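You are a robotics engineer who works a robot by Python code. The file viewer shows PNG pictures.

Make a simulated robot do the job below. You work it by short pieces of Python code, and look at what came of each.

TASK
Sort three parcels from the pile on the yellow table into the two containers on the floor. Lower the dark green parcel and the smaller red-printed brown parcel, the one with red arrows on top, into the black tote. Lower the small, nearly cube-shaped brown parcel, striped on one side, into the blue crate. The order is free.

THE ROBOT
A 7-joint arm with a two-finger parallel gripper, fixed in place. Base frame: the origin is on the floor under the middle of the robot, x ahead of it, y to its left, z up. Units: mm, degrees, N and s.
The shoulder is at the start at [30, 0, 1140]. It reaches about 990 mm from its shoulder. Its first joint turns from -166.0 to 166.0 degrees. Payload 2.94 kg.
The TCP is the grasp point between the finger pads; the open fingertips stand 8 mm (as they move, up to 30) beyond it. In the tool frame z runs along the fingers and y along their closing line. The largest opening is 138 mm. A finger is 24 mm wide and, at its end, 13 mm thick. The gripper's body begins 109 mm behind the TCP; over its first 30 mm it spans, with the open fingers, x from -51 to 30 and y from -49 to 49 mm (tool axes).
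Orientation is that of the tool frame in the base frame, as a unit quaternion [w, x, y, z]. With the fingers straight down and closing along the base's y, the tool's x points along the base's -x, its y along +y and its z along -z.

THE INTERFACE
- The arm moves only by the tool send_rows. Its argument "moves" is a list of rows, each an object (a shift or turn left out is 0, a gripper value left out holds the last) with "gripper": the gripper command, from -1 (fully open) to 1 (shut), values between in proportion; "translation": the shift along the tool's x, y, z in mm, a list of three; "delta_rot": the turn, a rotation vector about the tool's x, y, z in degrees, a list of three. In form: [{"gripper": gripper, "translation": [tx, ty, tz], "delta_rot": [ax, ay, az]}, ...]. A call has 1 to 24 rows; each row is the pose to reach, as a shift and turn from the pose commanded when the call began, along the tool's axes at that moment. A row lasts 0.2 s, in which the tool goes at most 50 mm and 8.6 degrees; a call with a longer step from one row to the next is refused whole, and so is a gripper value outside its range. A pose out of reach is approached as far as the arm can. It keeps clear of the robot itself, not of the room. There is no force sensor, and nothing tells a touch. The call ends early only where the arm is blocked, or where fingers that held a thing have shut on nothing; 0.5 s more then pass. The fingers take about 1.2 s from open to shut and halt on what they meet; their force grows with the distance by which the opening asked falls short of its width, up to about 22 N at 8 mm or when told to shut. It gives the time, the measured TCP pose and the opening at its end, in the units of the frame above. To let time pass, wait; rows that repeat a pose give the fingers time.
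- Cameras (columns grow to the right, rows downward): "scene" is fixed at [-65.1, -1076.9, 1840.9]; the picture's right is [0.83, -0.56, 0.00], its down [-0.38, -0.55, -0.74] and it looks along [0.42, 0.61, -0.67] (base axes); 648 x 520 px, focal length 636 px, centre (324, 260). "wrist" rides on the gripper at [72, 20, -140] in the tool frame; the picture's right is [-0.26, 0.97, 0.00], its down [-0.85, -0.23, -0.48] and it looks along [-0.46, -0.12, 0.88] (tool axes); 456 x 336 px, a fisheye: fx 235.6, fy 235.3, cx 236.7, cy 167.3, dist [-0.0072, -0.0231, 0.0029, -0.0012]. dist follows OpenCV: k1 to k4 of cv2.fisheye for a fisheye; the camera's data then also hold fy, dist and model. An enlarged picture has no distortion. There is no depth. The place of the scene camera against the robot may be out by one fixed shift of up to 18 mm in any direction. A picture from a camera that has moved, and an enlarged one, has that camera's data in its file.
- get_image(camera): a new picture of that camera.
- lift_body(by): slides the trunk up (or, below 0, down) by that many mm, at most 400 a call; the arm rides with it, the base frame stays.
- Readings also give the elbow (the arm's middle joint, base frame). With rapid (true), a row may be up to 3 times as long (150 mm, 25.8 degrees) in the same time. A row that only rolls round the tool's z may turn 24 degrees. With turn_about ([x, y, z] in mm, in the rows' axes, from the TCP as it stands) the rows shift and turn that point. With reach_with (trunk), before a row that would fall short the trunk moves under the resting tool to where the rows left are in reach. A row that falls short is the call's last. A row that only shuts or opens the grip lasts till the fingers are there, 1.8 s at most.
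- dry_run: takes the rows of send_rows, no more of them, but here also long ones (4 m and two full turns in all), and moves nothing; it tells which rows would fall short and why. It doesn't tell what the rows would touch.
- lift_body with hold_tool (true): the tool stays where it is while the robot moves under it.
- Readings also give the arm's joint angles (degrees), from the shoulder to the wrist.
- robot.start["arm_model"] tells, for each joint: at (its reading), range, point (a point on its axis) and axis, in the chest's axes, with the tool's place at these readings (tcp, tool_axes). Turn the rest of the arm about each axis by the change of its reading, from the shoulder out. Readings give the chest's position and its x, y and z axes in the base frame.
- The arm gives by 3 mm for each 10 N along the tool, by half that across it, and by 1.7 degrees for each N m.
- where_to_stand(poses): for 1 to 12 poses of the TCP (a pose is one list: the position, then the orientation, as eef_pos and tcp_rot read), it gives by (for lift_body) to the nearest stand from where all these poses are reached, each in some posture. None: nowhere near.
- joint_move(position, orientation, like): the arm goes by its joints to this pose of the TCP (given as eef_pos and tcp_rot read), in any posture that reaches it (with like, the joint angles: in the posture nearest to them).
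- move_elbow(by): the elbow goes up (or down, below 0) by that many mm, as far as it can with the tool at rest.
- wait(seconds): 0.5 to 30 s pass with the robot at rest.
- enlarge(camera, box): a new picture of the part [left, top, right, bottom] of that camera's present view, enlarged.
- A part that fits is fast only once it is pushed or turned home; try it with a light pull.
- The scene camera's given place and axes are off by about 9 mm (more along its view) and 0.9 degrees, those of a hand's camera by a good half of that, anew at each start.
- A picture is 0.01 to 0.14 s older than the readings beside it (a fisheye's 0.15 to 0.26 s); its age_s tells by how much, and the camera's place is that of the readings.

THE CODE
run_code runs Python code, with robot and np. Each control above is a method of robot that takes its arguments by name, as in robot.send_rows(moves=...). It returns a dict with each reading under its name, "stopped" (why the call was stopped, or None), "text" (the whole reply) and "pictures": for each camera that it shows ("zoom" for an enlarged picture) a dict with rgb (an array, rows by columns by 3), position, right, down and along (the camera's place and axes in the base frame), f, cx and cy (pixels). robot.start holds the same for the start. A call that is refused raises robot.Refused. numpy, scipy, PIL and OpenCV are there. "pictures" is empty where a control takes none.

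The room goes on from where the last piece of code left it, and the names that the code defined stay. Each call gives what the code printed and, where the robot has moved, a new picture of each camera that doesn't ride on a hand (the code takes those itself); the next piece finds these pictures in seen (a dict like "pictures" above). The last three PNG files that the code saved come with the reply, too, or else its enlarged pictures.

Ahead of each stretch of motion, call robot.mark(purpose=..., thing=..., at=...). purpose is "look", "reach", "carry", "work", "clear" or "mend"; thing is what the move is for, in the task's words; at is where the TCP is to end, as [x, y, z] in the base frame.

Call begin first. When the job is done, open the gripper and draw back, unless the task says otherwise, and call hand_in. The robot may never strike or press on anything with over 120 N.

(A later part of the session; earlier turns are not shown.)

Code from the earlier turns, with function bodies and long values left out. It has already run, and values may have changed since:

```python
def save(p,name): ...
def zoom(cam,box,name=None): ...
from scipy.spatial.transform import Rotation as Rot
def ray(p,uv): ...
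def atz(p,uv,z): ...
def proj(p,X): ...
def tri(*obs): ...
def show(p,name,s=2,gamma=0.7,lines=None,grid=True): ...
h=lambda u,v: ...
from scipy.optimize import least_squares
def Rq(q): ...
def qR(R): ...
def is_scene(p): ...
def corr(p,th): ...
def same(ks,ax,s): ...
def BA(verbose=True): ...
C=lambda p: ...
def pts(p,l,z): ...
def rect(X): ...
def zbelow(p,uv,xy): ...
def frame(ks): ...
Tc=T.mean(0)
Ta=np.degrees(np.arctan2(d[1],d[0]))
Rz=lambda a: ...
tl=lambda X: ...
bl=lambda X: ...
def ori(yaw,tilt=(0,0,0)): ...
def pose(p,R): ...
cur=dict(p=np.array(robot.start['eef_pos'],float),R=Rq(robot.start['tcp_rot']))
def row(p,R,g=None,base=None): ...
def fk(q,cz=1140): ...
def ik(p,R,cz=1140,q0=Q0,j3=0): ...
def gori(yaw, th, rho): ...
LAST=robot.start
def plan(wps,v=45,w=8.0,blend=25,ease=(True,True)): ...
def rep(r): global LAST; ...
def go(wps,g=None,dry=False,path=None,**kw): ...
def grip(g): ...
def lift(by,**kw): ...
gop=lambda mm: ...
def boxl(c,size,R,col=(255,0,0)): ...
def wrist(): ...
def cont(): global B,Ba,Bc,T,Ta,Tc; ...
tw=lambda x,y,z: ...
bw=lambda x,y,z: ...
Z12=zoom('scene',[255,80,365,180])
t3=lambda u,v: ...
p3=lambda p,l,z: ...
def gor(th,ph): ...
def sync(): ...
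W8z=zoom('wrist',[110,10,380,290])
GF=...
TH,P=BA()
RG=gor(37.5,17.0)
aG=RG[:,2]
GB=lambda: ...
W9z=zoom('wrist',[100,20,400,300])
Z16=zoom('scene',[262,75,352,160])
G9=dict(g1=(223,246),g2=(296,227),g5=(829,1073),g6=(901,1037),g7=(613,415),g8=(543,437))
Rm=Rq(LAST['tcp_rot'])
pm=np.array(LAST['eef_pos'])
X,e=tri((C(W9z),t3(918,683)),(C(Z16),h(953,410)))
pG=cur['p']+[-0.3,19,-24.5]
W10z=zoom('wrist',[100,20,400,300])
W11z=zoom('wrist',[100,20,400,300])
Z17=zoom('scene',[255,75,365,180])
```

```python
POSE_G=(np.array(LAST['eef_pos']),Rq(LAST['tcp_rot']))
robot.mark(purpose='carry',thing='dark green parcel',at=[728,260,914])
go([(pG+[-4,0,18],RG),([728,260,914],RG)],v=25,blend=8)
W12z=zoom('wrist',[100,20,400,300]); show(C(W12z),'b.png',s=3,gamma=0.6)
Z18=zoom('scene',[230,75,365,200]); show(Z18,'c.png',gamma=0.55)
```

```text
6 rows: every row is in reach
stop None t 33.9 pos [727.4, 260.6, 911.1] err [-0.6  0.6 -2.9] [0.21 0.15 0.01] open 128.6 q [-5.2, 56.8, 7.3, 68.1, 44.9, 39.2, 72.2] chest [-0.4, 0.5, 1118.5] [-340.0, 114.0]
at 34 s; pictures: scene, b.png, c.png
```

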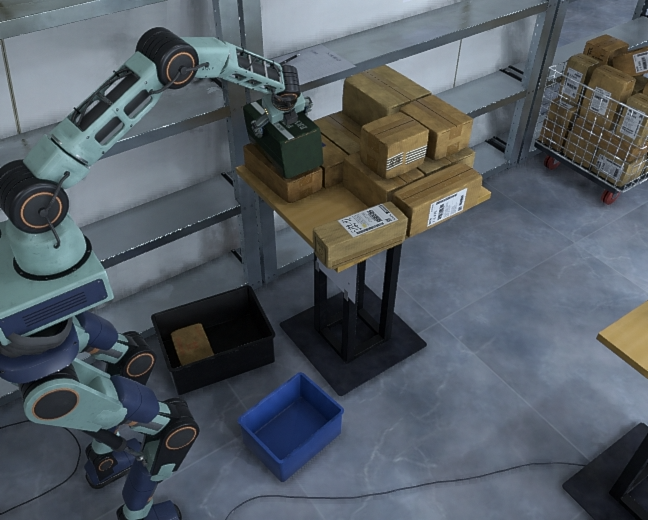

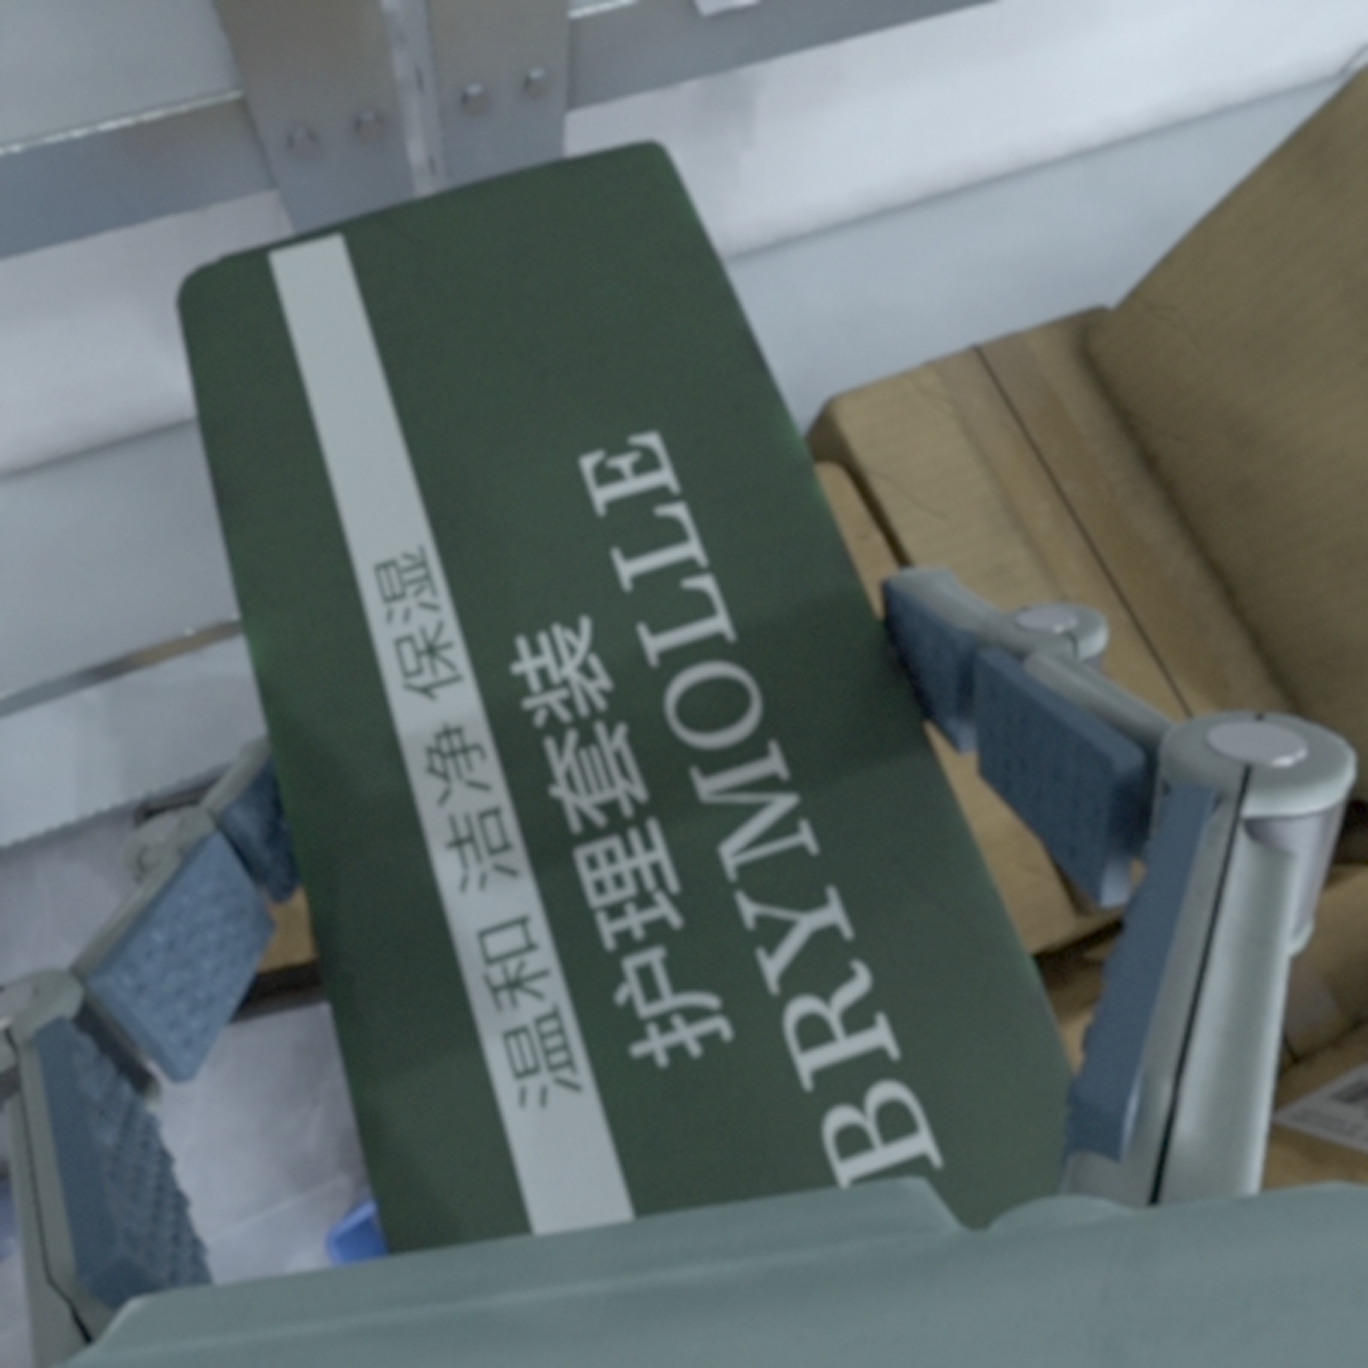

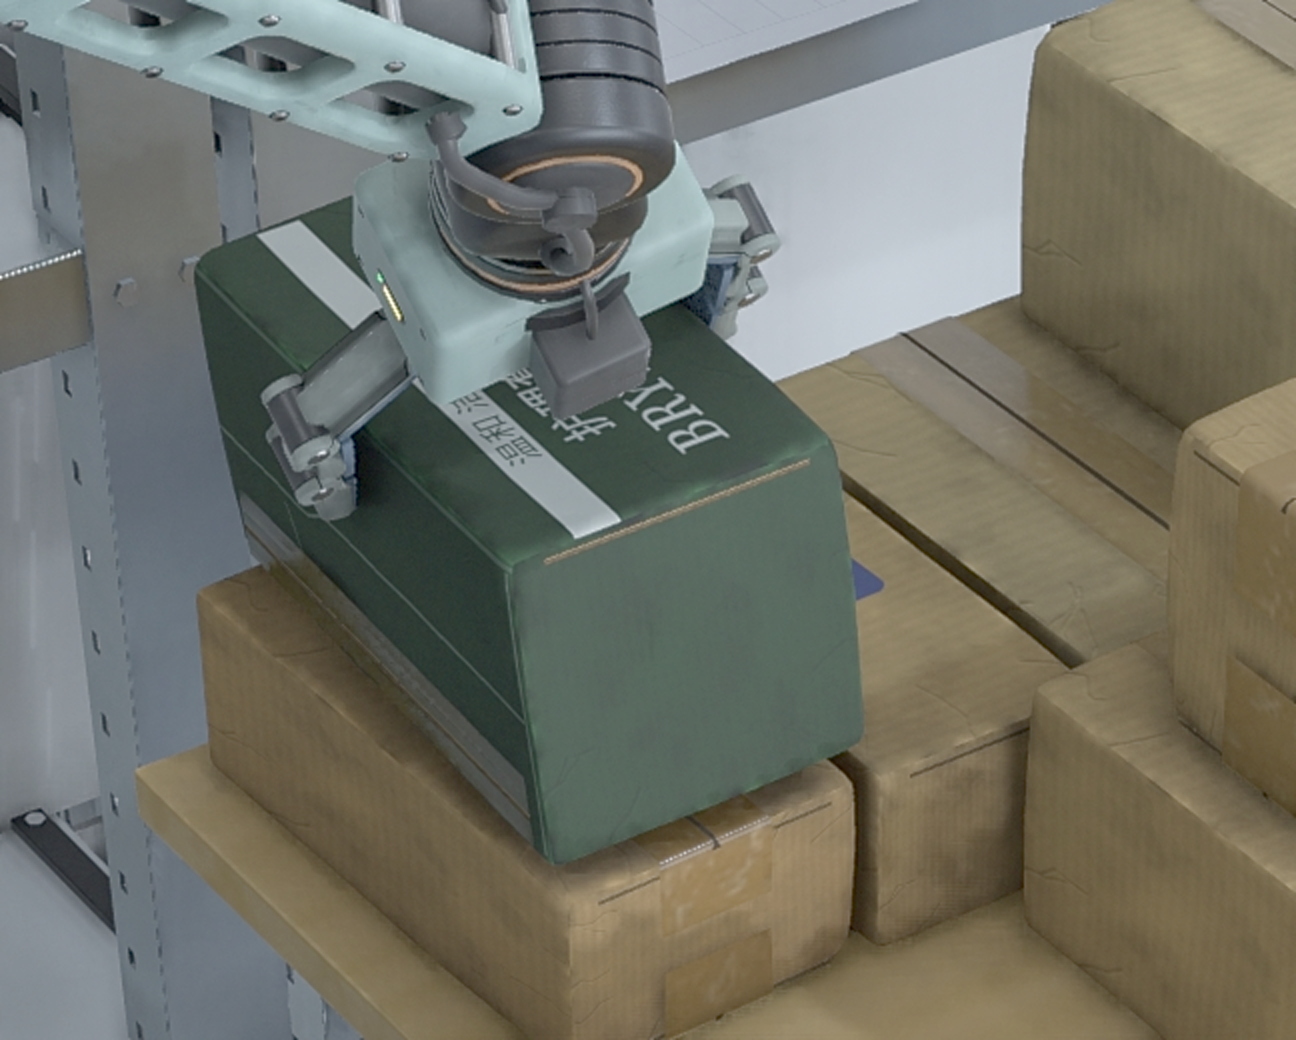

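```python
Gc=np.array([810.0,263.5,857.5]); GS=np.array([123,244,120.])
GL={k:P[k]-Gc for k in ['g%d'%i for i in range(1,9)]}
def boxpose(obs,L,c0,R0_):
    def f(x):
        R=Rot.from_rotvec(x[3:]).as_matrix()@R0_
        return np.concatenate([proj(C(p),x[:3]+R@L[k])[0]-uv for p,k,uv in obs])
    s=least_squares(f,np.r_[c0,0,0,0],x_scale=[1,1,1,.01,.01,.01]); R=Rot.from_rotvec(s.x[3:]).as_matrix()@R0_
    print('box',s.x[:3],Rot.from_matrix(R).as_euler('xyz',degrees=True),'res',s.fun.round(1)); return s.x[:3],R
ow=[(W12z,'g1',t3(269,255)),(W12z,'g2',t3(342,234)),(W12z,'g7',t3(659,432)),(W12z,'g8',t3(581,456)),(W12z,'g6',t3(941,1166))]
os_=[(Z18,'g1',h(257,234)),(Z18,'g2',h(300,220)),(Z18,'g3',h(577,538)),(Z18,'g4',h(622,521)),(Z18,'g5',h(685,455)),(Z18,'g6',h(729,437))]
c1,R1=boxpose(ow+os_,GL,[730,260,870],np.eye(3))
import itertools
corners=lambda c,R,S:np.array([c+R@(np.array(s)*S/2) for s in itertools.product((-1,1),repeat=3)])
print(corners(c1,R1,GS).round(1))
print('under',pts(Z18,[(716,846)],796.3),P['u1'],pts(Z18,[(198,592),(568,900),(852,780)],797))
```

```text
box [728.96 260.98 867.63] [-2.89 -2.37 -4.19] res [ 1.4 -2.6  1.3 -1.1  1.3 -0.2  1.7 -1.3  2.8  1.1 -3.2  1.8 -3.4  2.6
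 -0.7 -0.7 -0.1  0.4 -0.3  1.  -0.8  2.5]
[[660.8 140.8 811.4]
 [656.3 147.2 931.1]
 [679.1 383.8 799.1]
 [674.6 390.2 918.8]
 [783.3 131.8 816.5]
 [778.8 138.2 936.2]
 [801.7 374.8 804.1]
 [797.2 381.2 923.9]]
under [[729.26 142.89 796.3 ]] [729.5  142.37 796.32] [[662.1  373.44 797.  ]
 [671.71 145.07 797.  ]
 [787.86 147.07 797.  ]]
at 34 s; pictures: none, as the robot has not moved
```

```python
def move_held(c_from,R_from,c_to,R_to):
    # commanded tool pose that brings the held thing from one pose to another
    D=R_to@R_from.T
    return np.array(c_to)+D@(cur['p']-c_from), D@cur['R']
c2=np.array([729,261,856.5]);R2=Rz(-4.2)
p_,R_=move_held(c1,R1,c2,R2); print(p_)
robot.mark(purpose='carry',thing='dark green parcel',at=[float(v) for v in p_])
go([(p_,R_)],v=20,w=5)
pG2=np.array([p_[0]-0.3,262,886]); RG2=R2@gor(30,0)
robot.mark(purpose='reach',thing='dark green parcel',at=[float(v) for v in pG2])
grip(-1)
go([(pG2,RG2)],v=20,w=6)
W13z=zoom('wrist',[100,20,400,300]); show(C(W13z),'b.png',s=3,gamma=0.6)
Z19=zoom('scene',[230,75,365,200]); show(Z19,'c.png',gamma=0.55)
```

```text
[729.79 257.55 902.75]
3 rows: every row is in reach
stop None t 34.7 pos [729.4, 258.4, 904.7] err [-0.4  0.9  1.9] [ 0.08 -0.26  0.2 ] open 128.6 q [-3.4, 59.4, 8.7, 65.6, 46.0, 42.0, 71.5] chest [-0.9, 0.3, 1118.6] [-340.0, 114.0]
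stop None t 35.3 pos [729.4, 256.9, 901.3] err [-0.4 -0.6 -1.5] [ 0.16 -0.13 -0.18] open 138.3 q [-3.2, 59.4, 8.9, 66.1, 46.4, 41.4, 71.3] chest [-0.8, 0.4, 1118.7] [-340.0, 114.0]
5 rows: every row is in reach
stop None t 36.7 pos [728.1, 261.8, 883.6] err [-1.4 -0.2 -2.4] [ 0.04 -0.08 -0.52] open 138.3 q [-11.1, 73.2, -2.5, 34.1, 34.1, 67.9, 93.3] chest [-0.8, 0.4, 1118.7] [-340.0, 114.0]
at 37 s; pictures: scene, b.png, c.png
```

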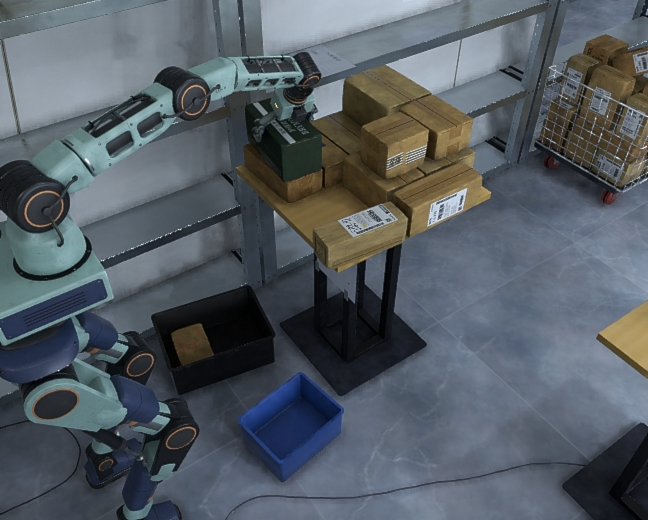

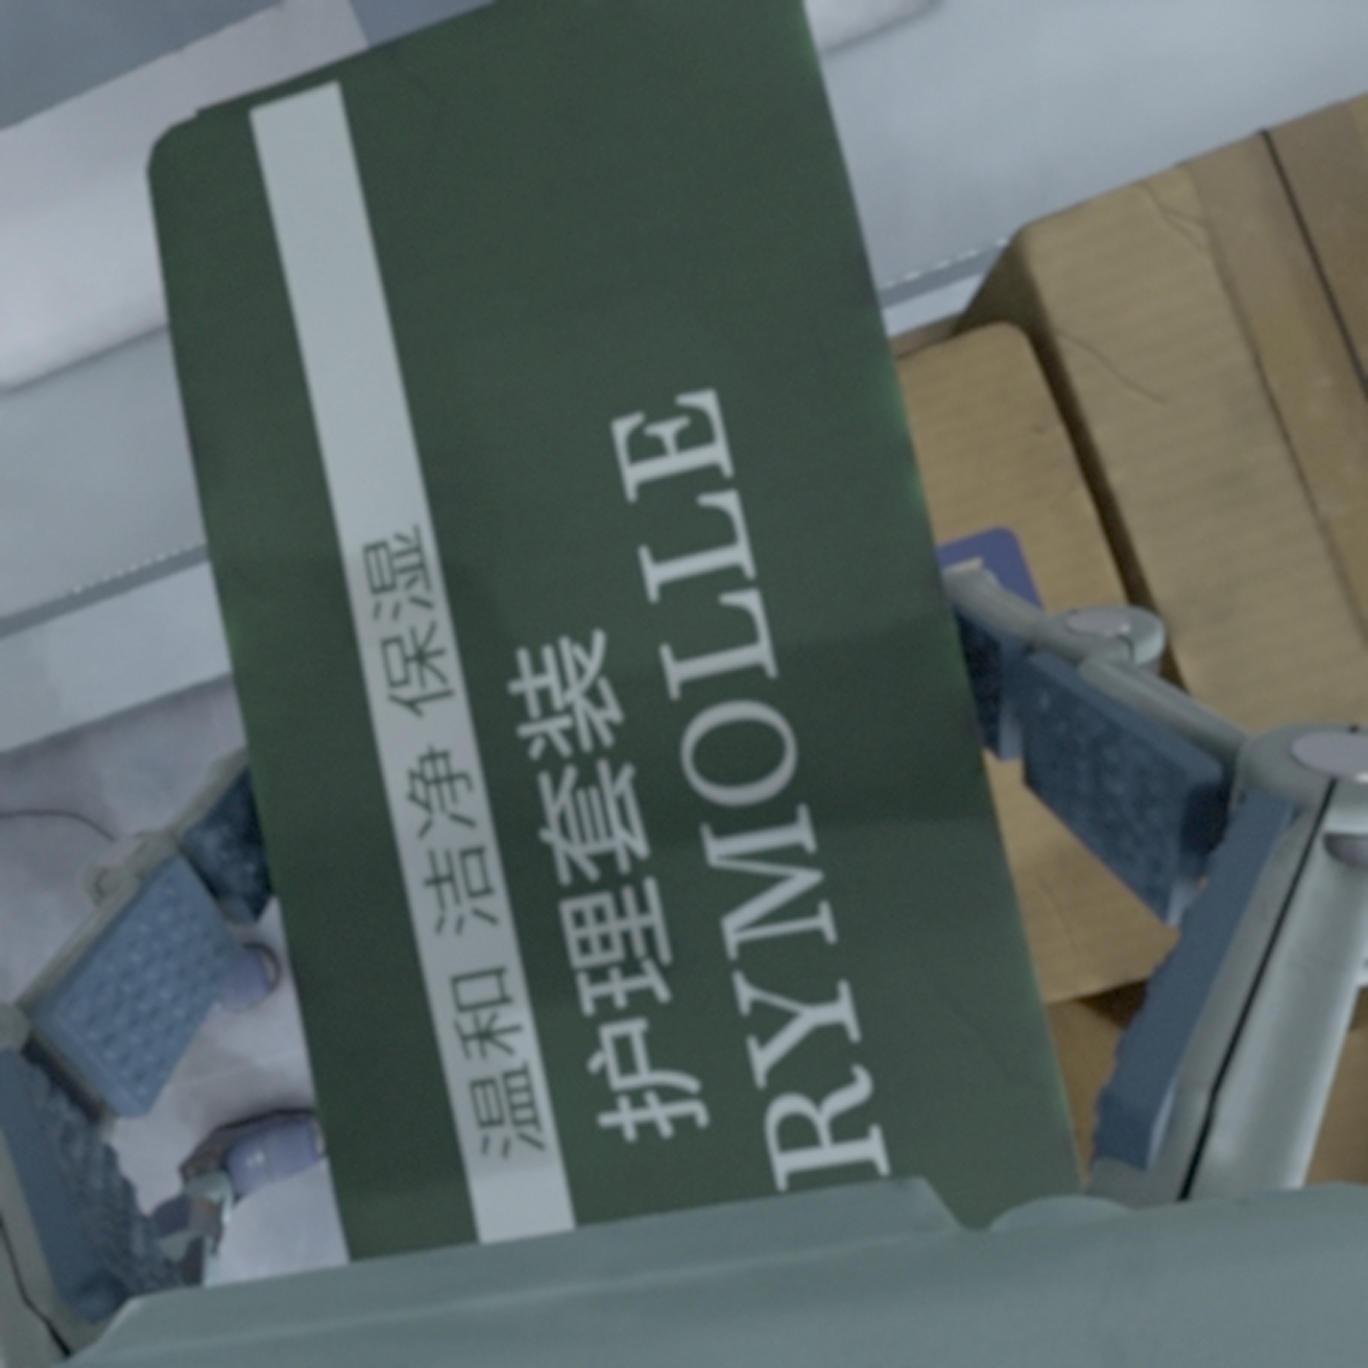

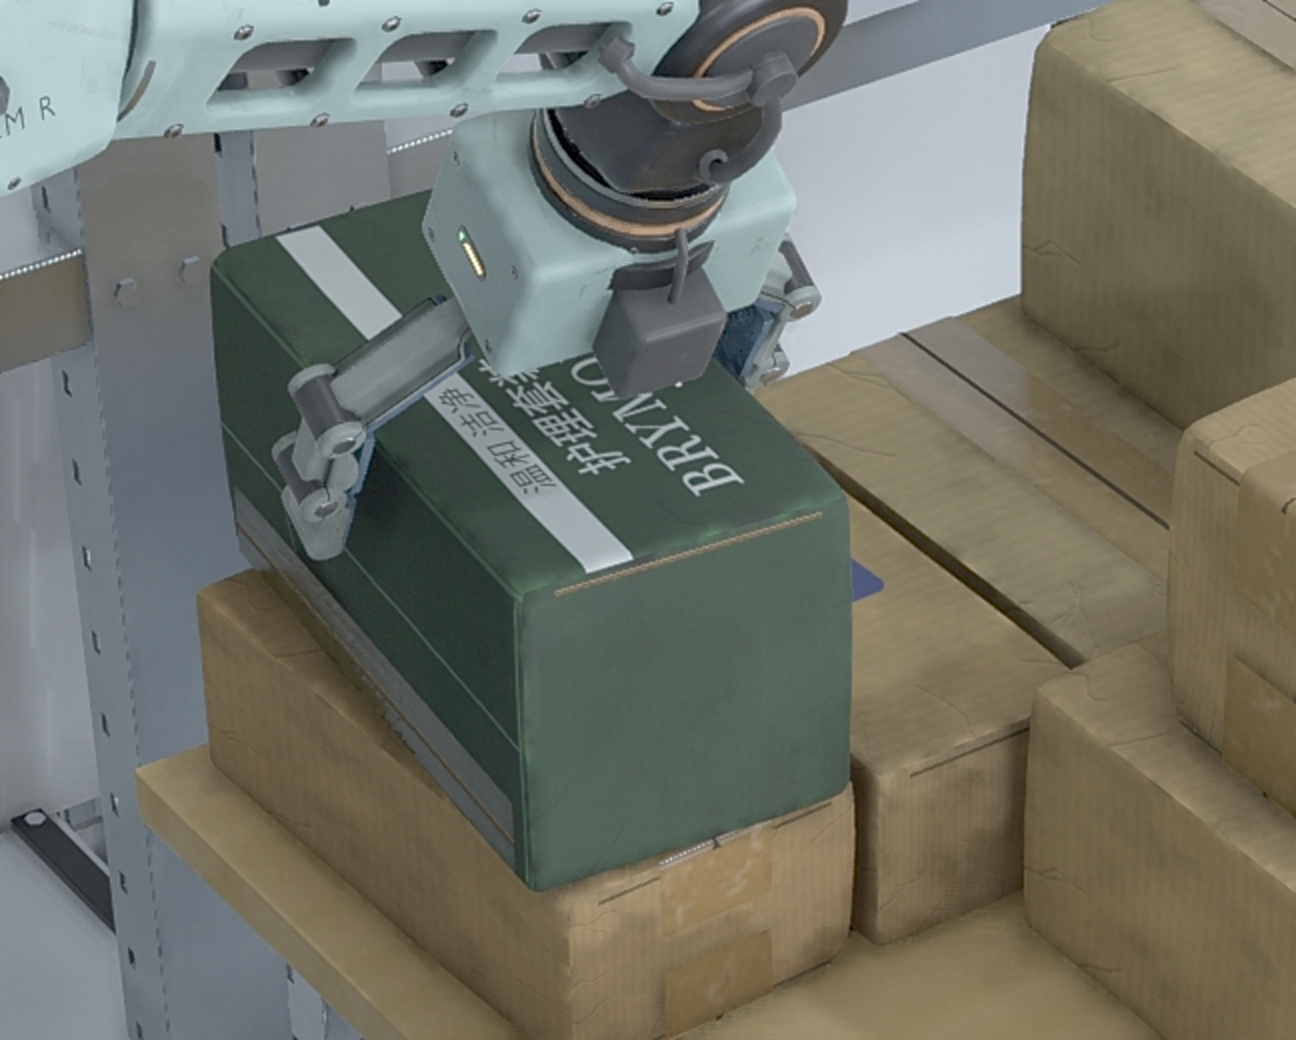

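```python
grip(1)
W14z=zoom('wrist',[100,20,400,300]); show(C(W14z),'a.png',s=2,gamma=0.6)
POSE_G=(np.array(LAST['eef_pos']),Rq(LAST['tcp_rot']))
assert 112<LAST['opening']<128
RT=Rz(Ta)@gor(30,0)
robot.mark(purpose='carry',thing='dark green parcel',at=[float(v) for v in tw(78,0,93)])
go([([722,262,945],RG2),([520,310,930],Rz(-9)@gor(30,0)),(tw(35,0,700),RT)],v=38,blend=28)
W15z=zoom('wrist',[100,20,400,300]); show(C(W15z),'b.png',s=2,gamma=0.6)
```

```text
stop None t 38.0 pos [730.1, 261.7, 886.2] err [ 0.6 -0.3  0.2] [ 0.18 -0.44 -0.45] open 121.8 q [-11.1, 72.9, -2.4, 34.6, 34.1, 67.6, 93.0] chest [-0.8, 0.2, 1118.7] [-340.0, 114.0]
15 rows: every row is in reach
stop None t 41.6 pos [494.9, 338.4, 697.6] err [ 1.5  1.5 -2.4] [-0.15 -0.22  0.05] open 121.8 q [-7.0, 66.4, 23.0, 97.7, 55.1, 7.2, 60.6] chest [-0.3, 0.7, 1118.7] [-340.0, 114.0]
at 42 s; pictures: scene, a.png, b.png
```

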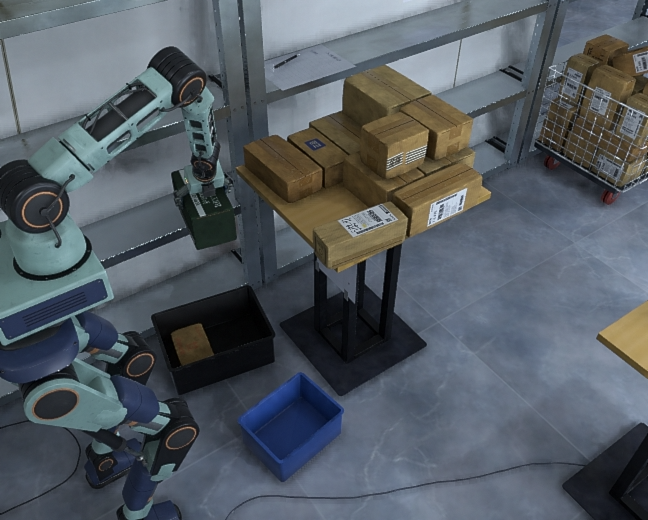

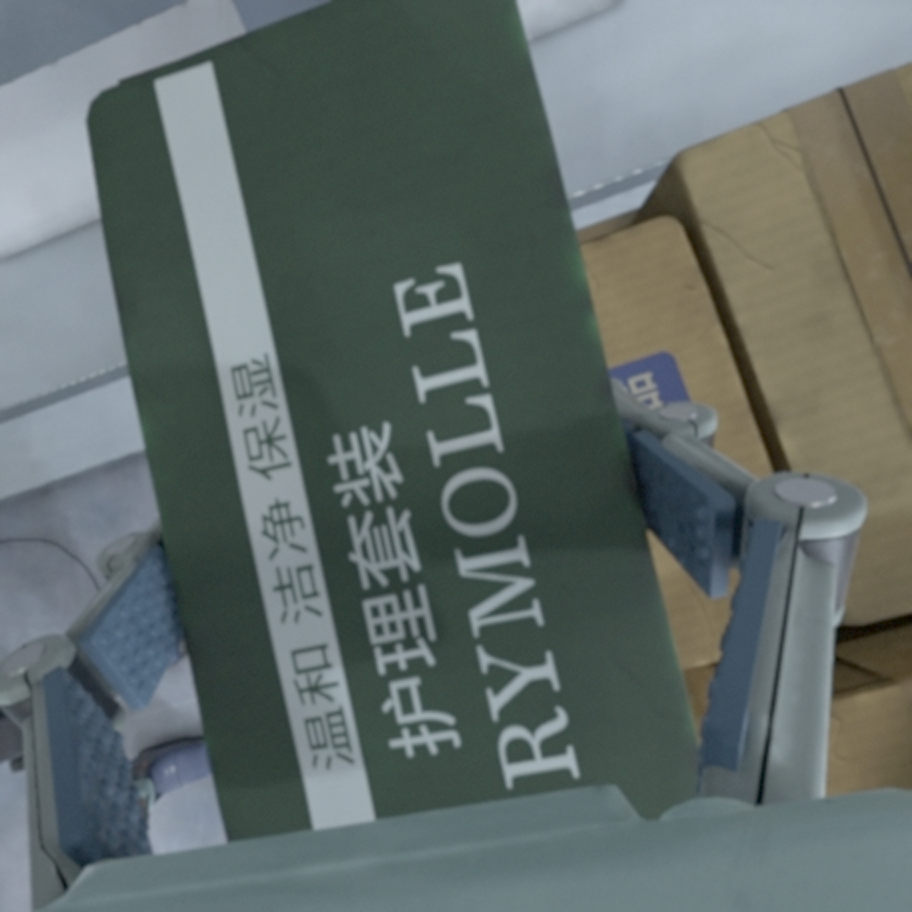

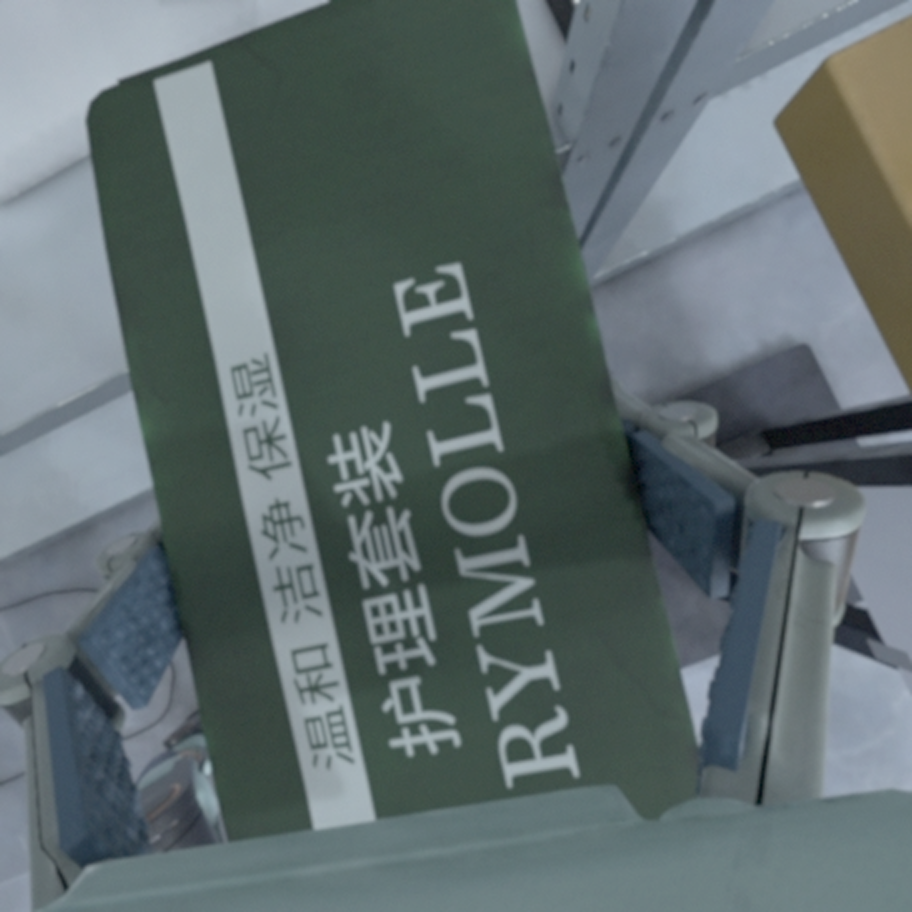

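```python
lift(-340)
sync()
go([(tw(78,0,262),RT),(tw(78,0,93),RT)],dry=True,blend=0)
go([(tw(78,0,258),RT)],v=35)
W16=wrist(); 
TL=lambda:boxl(tw(0,0,77),[352,253,145],Rz(Ta))
show(C(W16),'a.png',s=3,gamma=0.5,lines=TL())
W16z=zoom('wrist',[60,10,420,300]); show(C(W16z),'b.png',s=3,gamma=0.45)
Z20=zoom('scene',[175,255,290,385]); show(Z20,'c.png',gamma=0.5)
```

```text
stop None t 46.2 pos [494.3, 338.3, 357.1] err [ 0.9  1.4 -4.2] [ 0.12 -0.24 -0.29] open 121.8 q [-6.5, 66.7, 23.5, 97.8, 55.6, 6.8, 59.9] chest [0.9, -0.6, 780.0] [0.0, 454.0]
9 rows: every row is in reach
6 rows: every row is in reach
stop None t 47.8 pos [534.1, 329.5, 258.9] err [-1.5  0.7  0.9] [ 0.12 -0.1  -0.16] open 121.8 q [-9.5, 82.2, 17.9, 79.0, 53.3, 12.8, 59.5] chest [0.9, -0.6, 780.1] [0.0, 454.0]
at 48 s; pictures: scene, a.png, b.png, c.png
```

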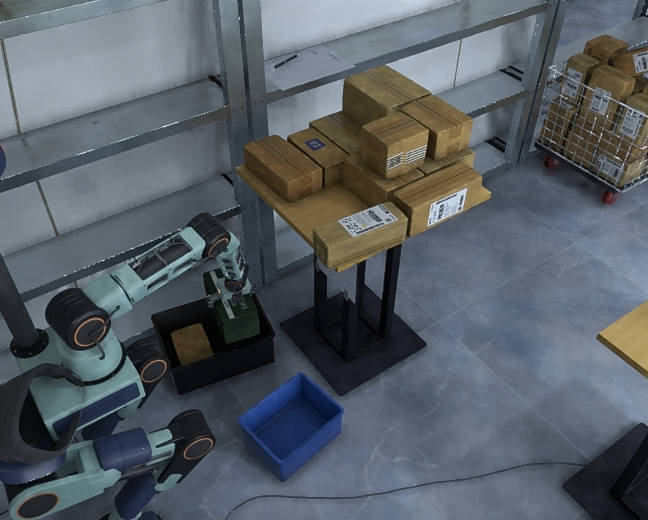

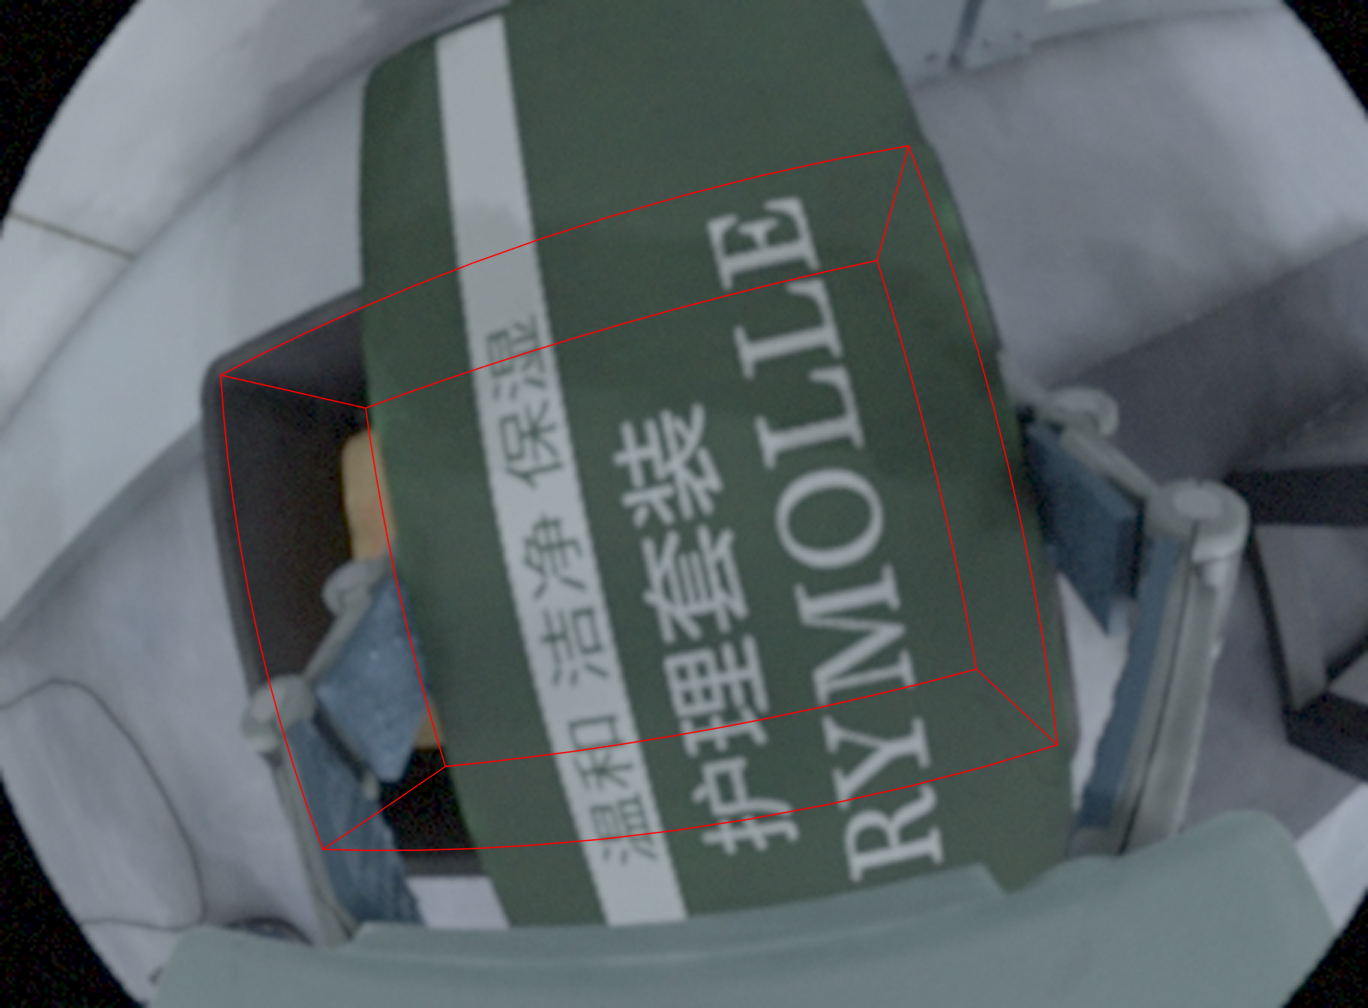

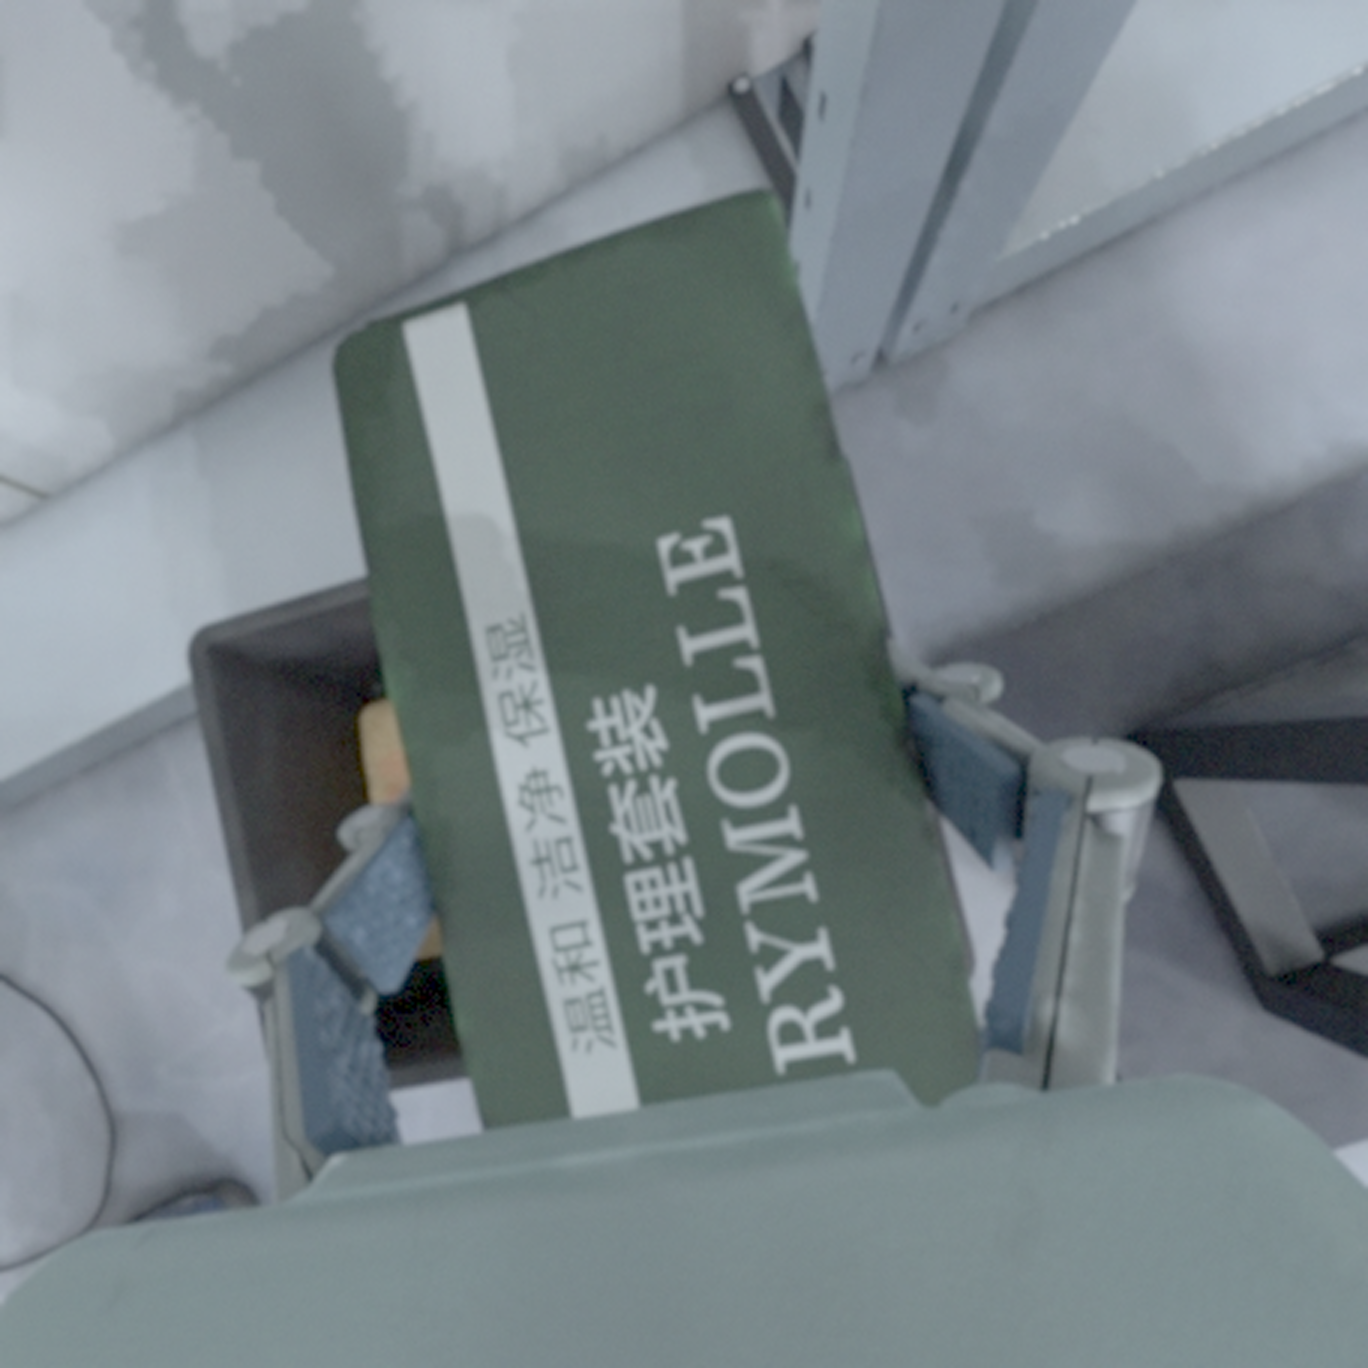

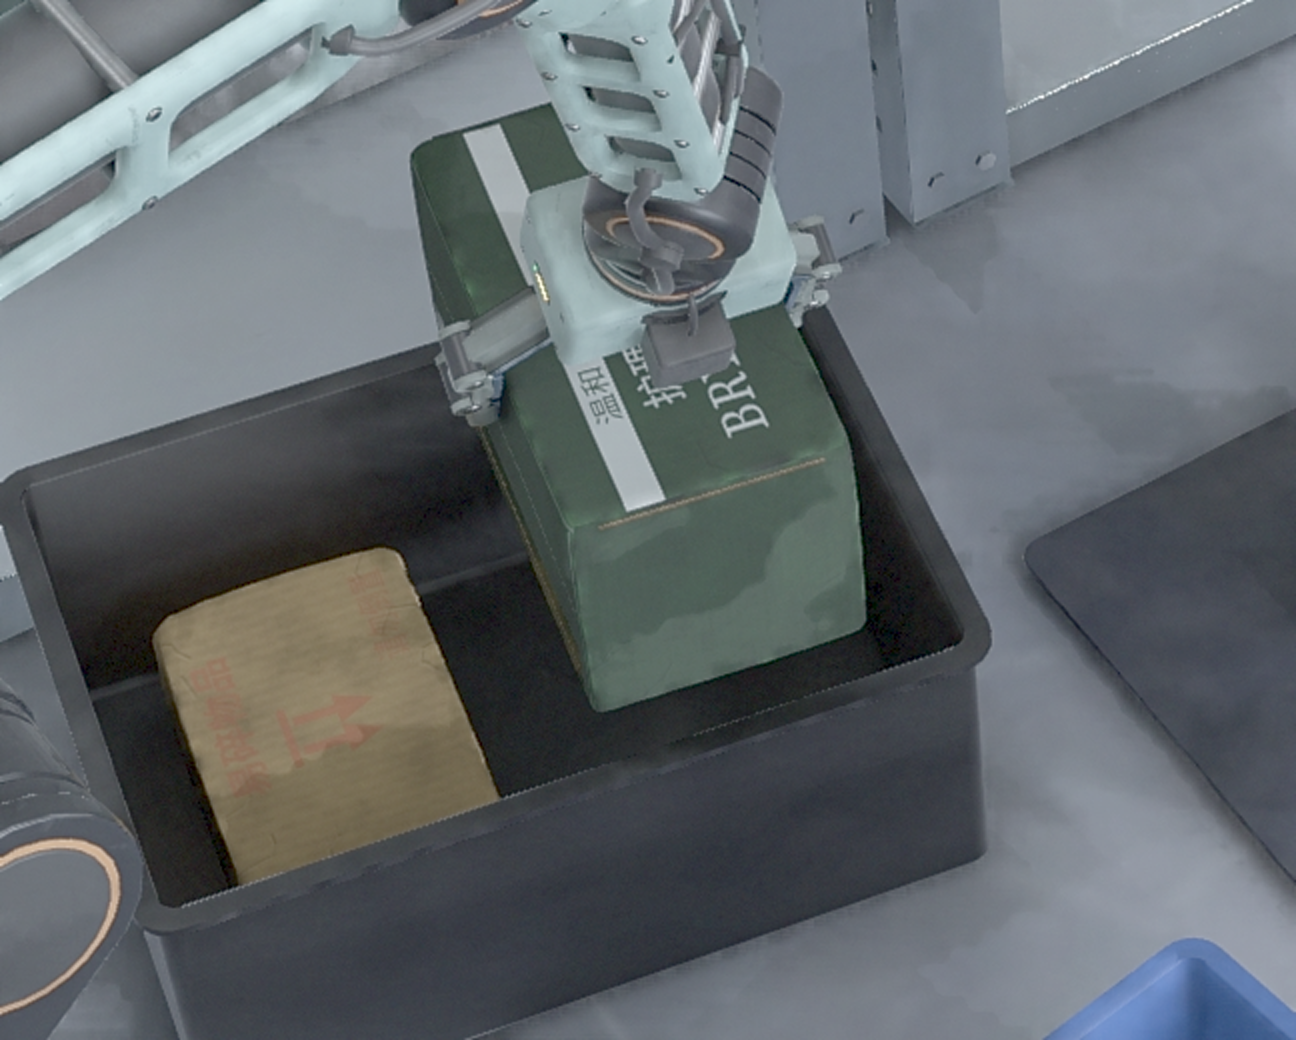

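```python
ow=[(W16z,'g1',t3(402,324)),(W16z,'g2',t3(465,303)),(W16z,'g7',t3(730,516)),(W16z,'g8',t3(658,538))]
os_=[(Z20,'g1',h(463,134)),(Z20,'g2',h(499,125)),(Z20,'g3',h(626,510)),(Z20,'g4',h(665,499)),(Z20,'g5',h(731,438)),(Z20,'g6',h(768,428))]
# extra feature: foot and head of the R, from the earlier view
for k,uv in dict(g9=(843,944),g10=(907,915)).items(): GL[k]=atz(C(W8z),t3(*uv),918.6)-Gc
ow+=[(W16z,'g9',t3(778,1072)),(W16z,'g10',t3(853,1060))]
c3,R3=boxpose(ow+os_,GL,tw(78,0,230),Rz(Ta))
print('local',tl(c3),'yaw',Rot.from_matrix(Rz(-Ta)@R3).as_euler('xyz',degrees=True))
print(tl(corners(c3,R3,GS)))
zr=Tc[2]
print('rim seen now: inner',tl(p3(W16z,[(208,648),(290,620),(365,597),(425,1064)],zr)).tolist(),'outer',tl(p3(W16z,[(290,598),(360,576),(430,1083)],zr)).tolist())
for k in ('g1','g2'): print(k,tl(tri(*[(C(p),uv) for p,kk,uv in ow+os_ if kk==k])[0]))
zt=c3[2]+60.3
print('strip ends',tl(pts(Z20,[(463,134),(499,125),(626,510),(665,499)],zt)).tolist())
print('bottom edge',tl(pts(Z20,[(603,712),(730,670),(860,630)],c3[2]-59)).tolist())
print('far top',tl(p3(W16z,[(372,322),(560,255),(750,191)],zt-2)).tolist())
show(C(Z20),'c.png',gamma=0.5,lines=boxl(c3,GS,R3)+boxl(tw(0,0,77),[352,253,145],Rz(Ta),(0,255,255)))
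show(C(Z12),'b.png',gamma=0.5,lines=boxl(Gc,GS,np.eye(3)))
```

```text
box [532.2  330.41 230.38] [  0.41   0.68 -11.02] res [ 1.3  0.5  0.7  0.7 -0.2  0.8  0.5  0.   1.5  0.3 -0.6 -0.1 -1.6 -1.5
 -1.3 -2.   0.3  0.2  0.4  0.2 -0.7  0.1 -0.9 -0.5]
local [ 74.4   0.9 230.4] yaw [ 0.41  0.68 -0.24]
[[  11.6 -120.4  170.2]
 [  13.1 -121.2  290.2]
 [  12.7  123.6  172. ]
 [  14.1  122.7  292. ]
 [ 134.6 -120.9  168.8]
 [ 136.1 -121.8  288.8]
 [ 135.7  123.1  170.5]
 [ 137.1  122.2  290.5]]
rim seen now: inner [[-180.9, 123.7, 149.4], [-126.3, 125.7, 149.4], [-78.6, 126.0, 149.4], [-101.2, -131.6, 149.4]] outer [[-123.5, 137.9, 149.4], [-78.9, 138.2, 149.4], [-100.6, -142.0, 149.4]]
g1 [ 41.1 115.2 294.2]
g2 [ 57.5 116.6 292.1]
strip ends [[41.6, 117.3, 290.7], [57.6, 116.3, 290.7], [38.4, -118.8, 290.7], [54.7, -119.6, 290.7]]
bottom edge [[16.4, -117.8, 171.4], [72.5, -118.1, 171.4], [130.3, -120.0, 171.4]]
far top [[30.3, 125.9, 288.7], [83.2, 125.2, 288.7], [131.6, 123.7, 288.7]]
at 48 s; pictures: c.png, b.png
```

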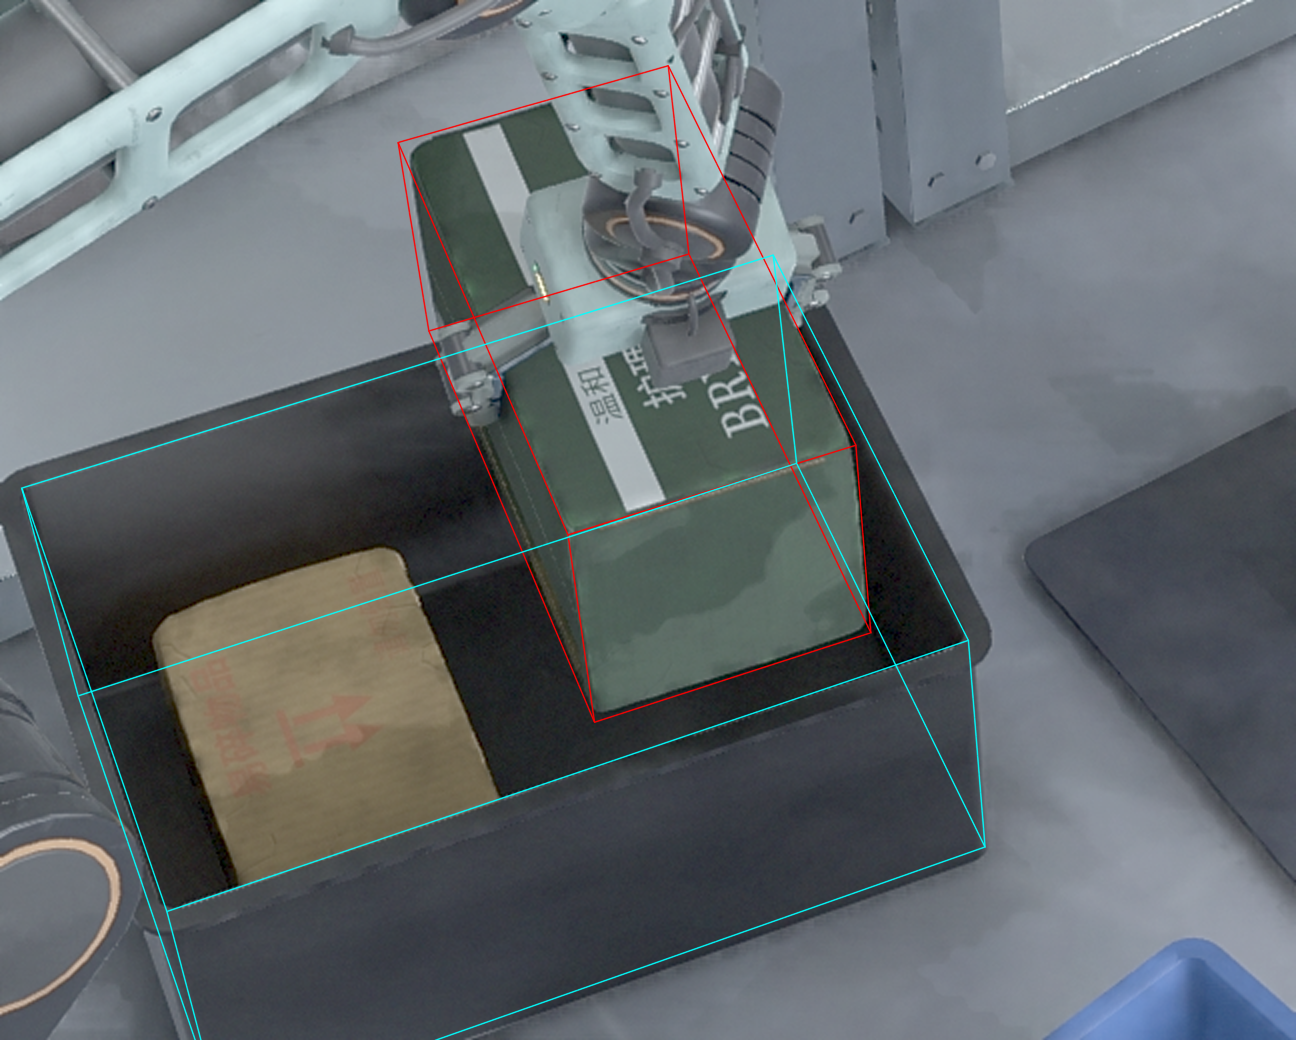

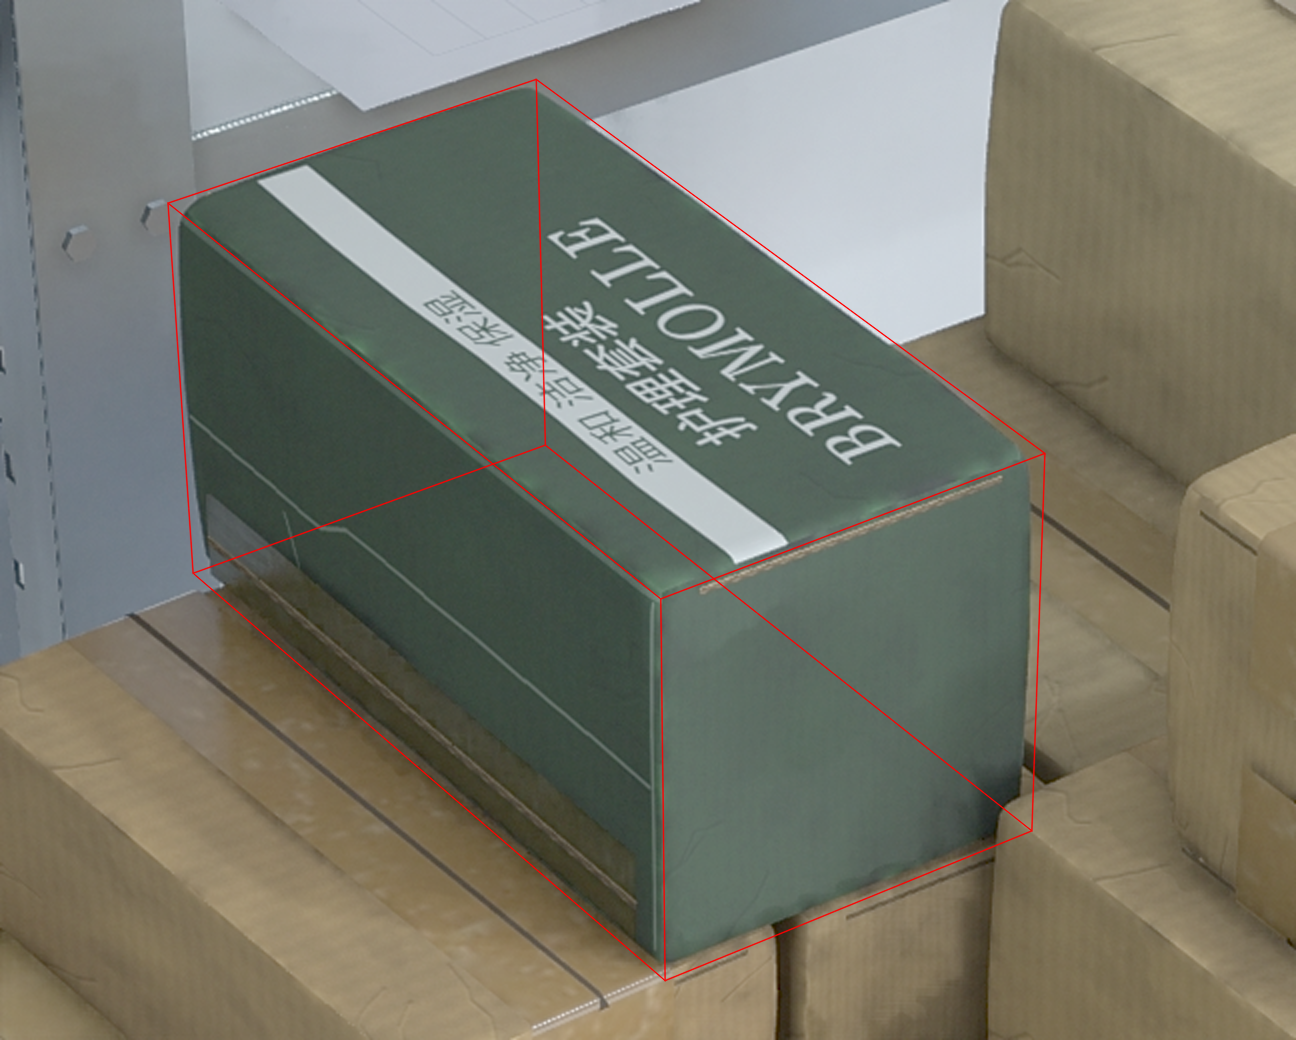

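```python
p_,R_=move_held(c3,R3,tw(75,-1.0,185),Rz(Ta))
go([(p_,R_)],v=20)
W17z=zoom('wrist',[60,10,420,300]); show(C(W17z),'b.png',s=3,gamma=0.45)
Z21=zoom('scene',[175,255,290,385]); show(C(Z21),'c.png',gamma=0.5,lines=boxl(tw(75,-1,185),GS,Rz(Ta))+boxl(tw(0,0,77),[352,253,145],Rz(Ta),(0,255,255)))
```

```text
5 rows: every row is in reach
stop None t 49.3 pos [535.5, 328.4, 211.9] err [-0.1  1.3 -0.8] [ 0.04  0.04 -0.13] open 121.8 q [-10.4, 89.0, 17.5, 72.2, 52.7, 12.7, 58.5] chest [0.9, -0.6, 780.0] [0.0, 454.0]
at 49 s; pictures: scene, b.png, c.png
```

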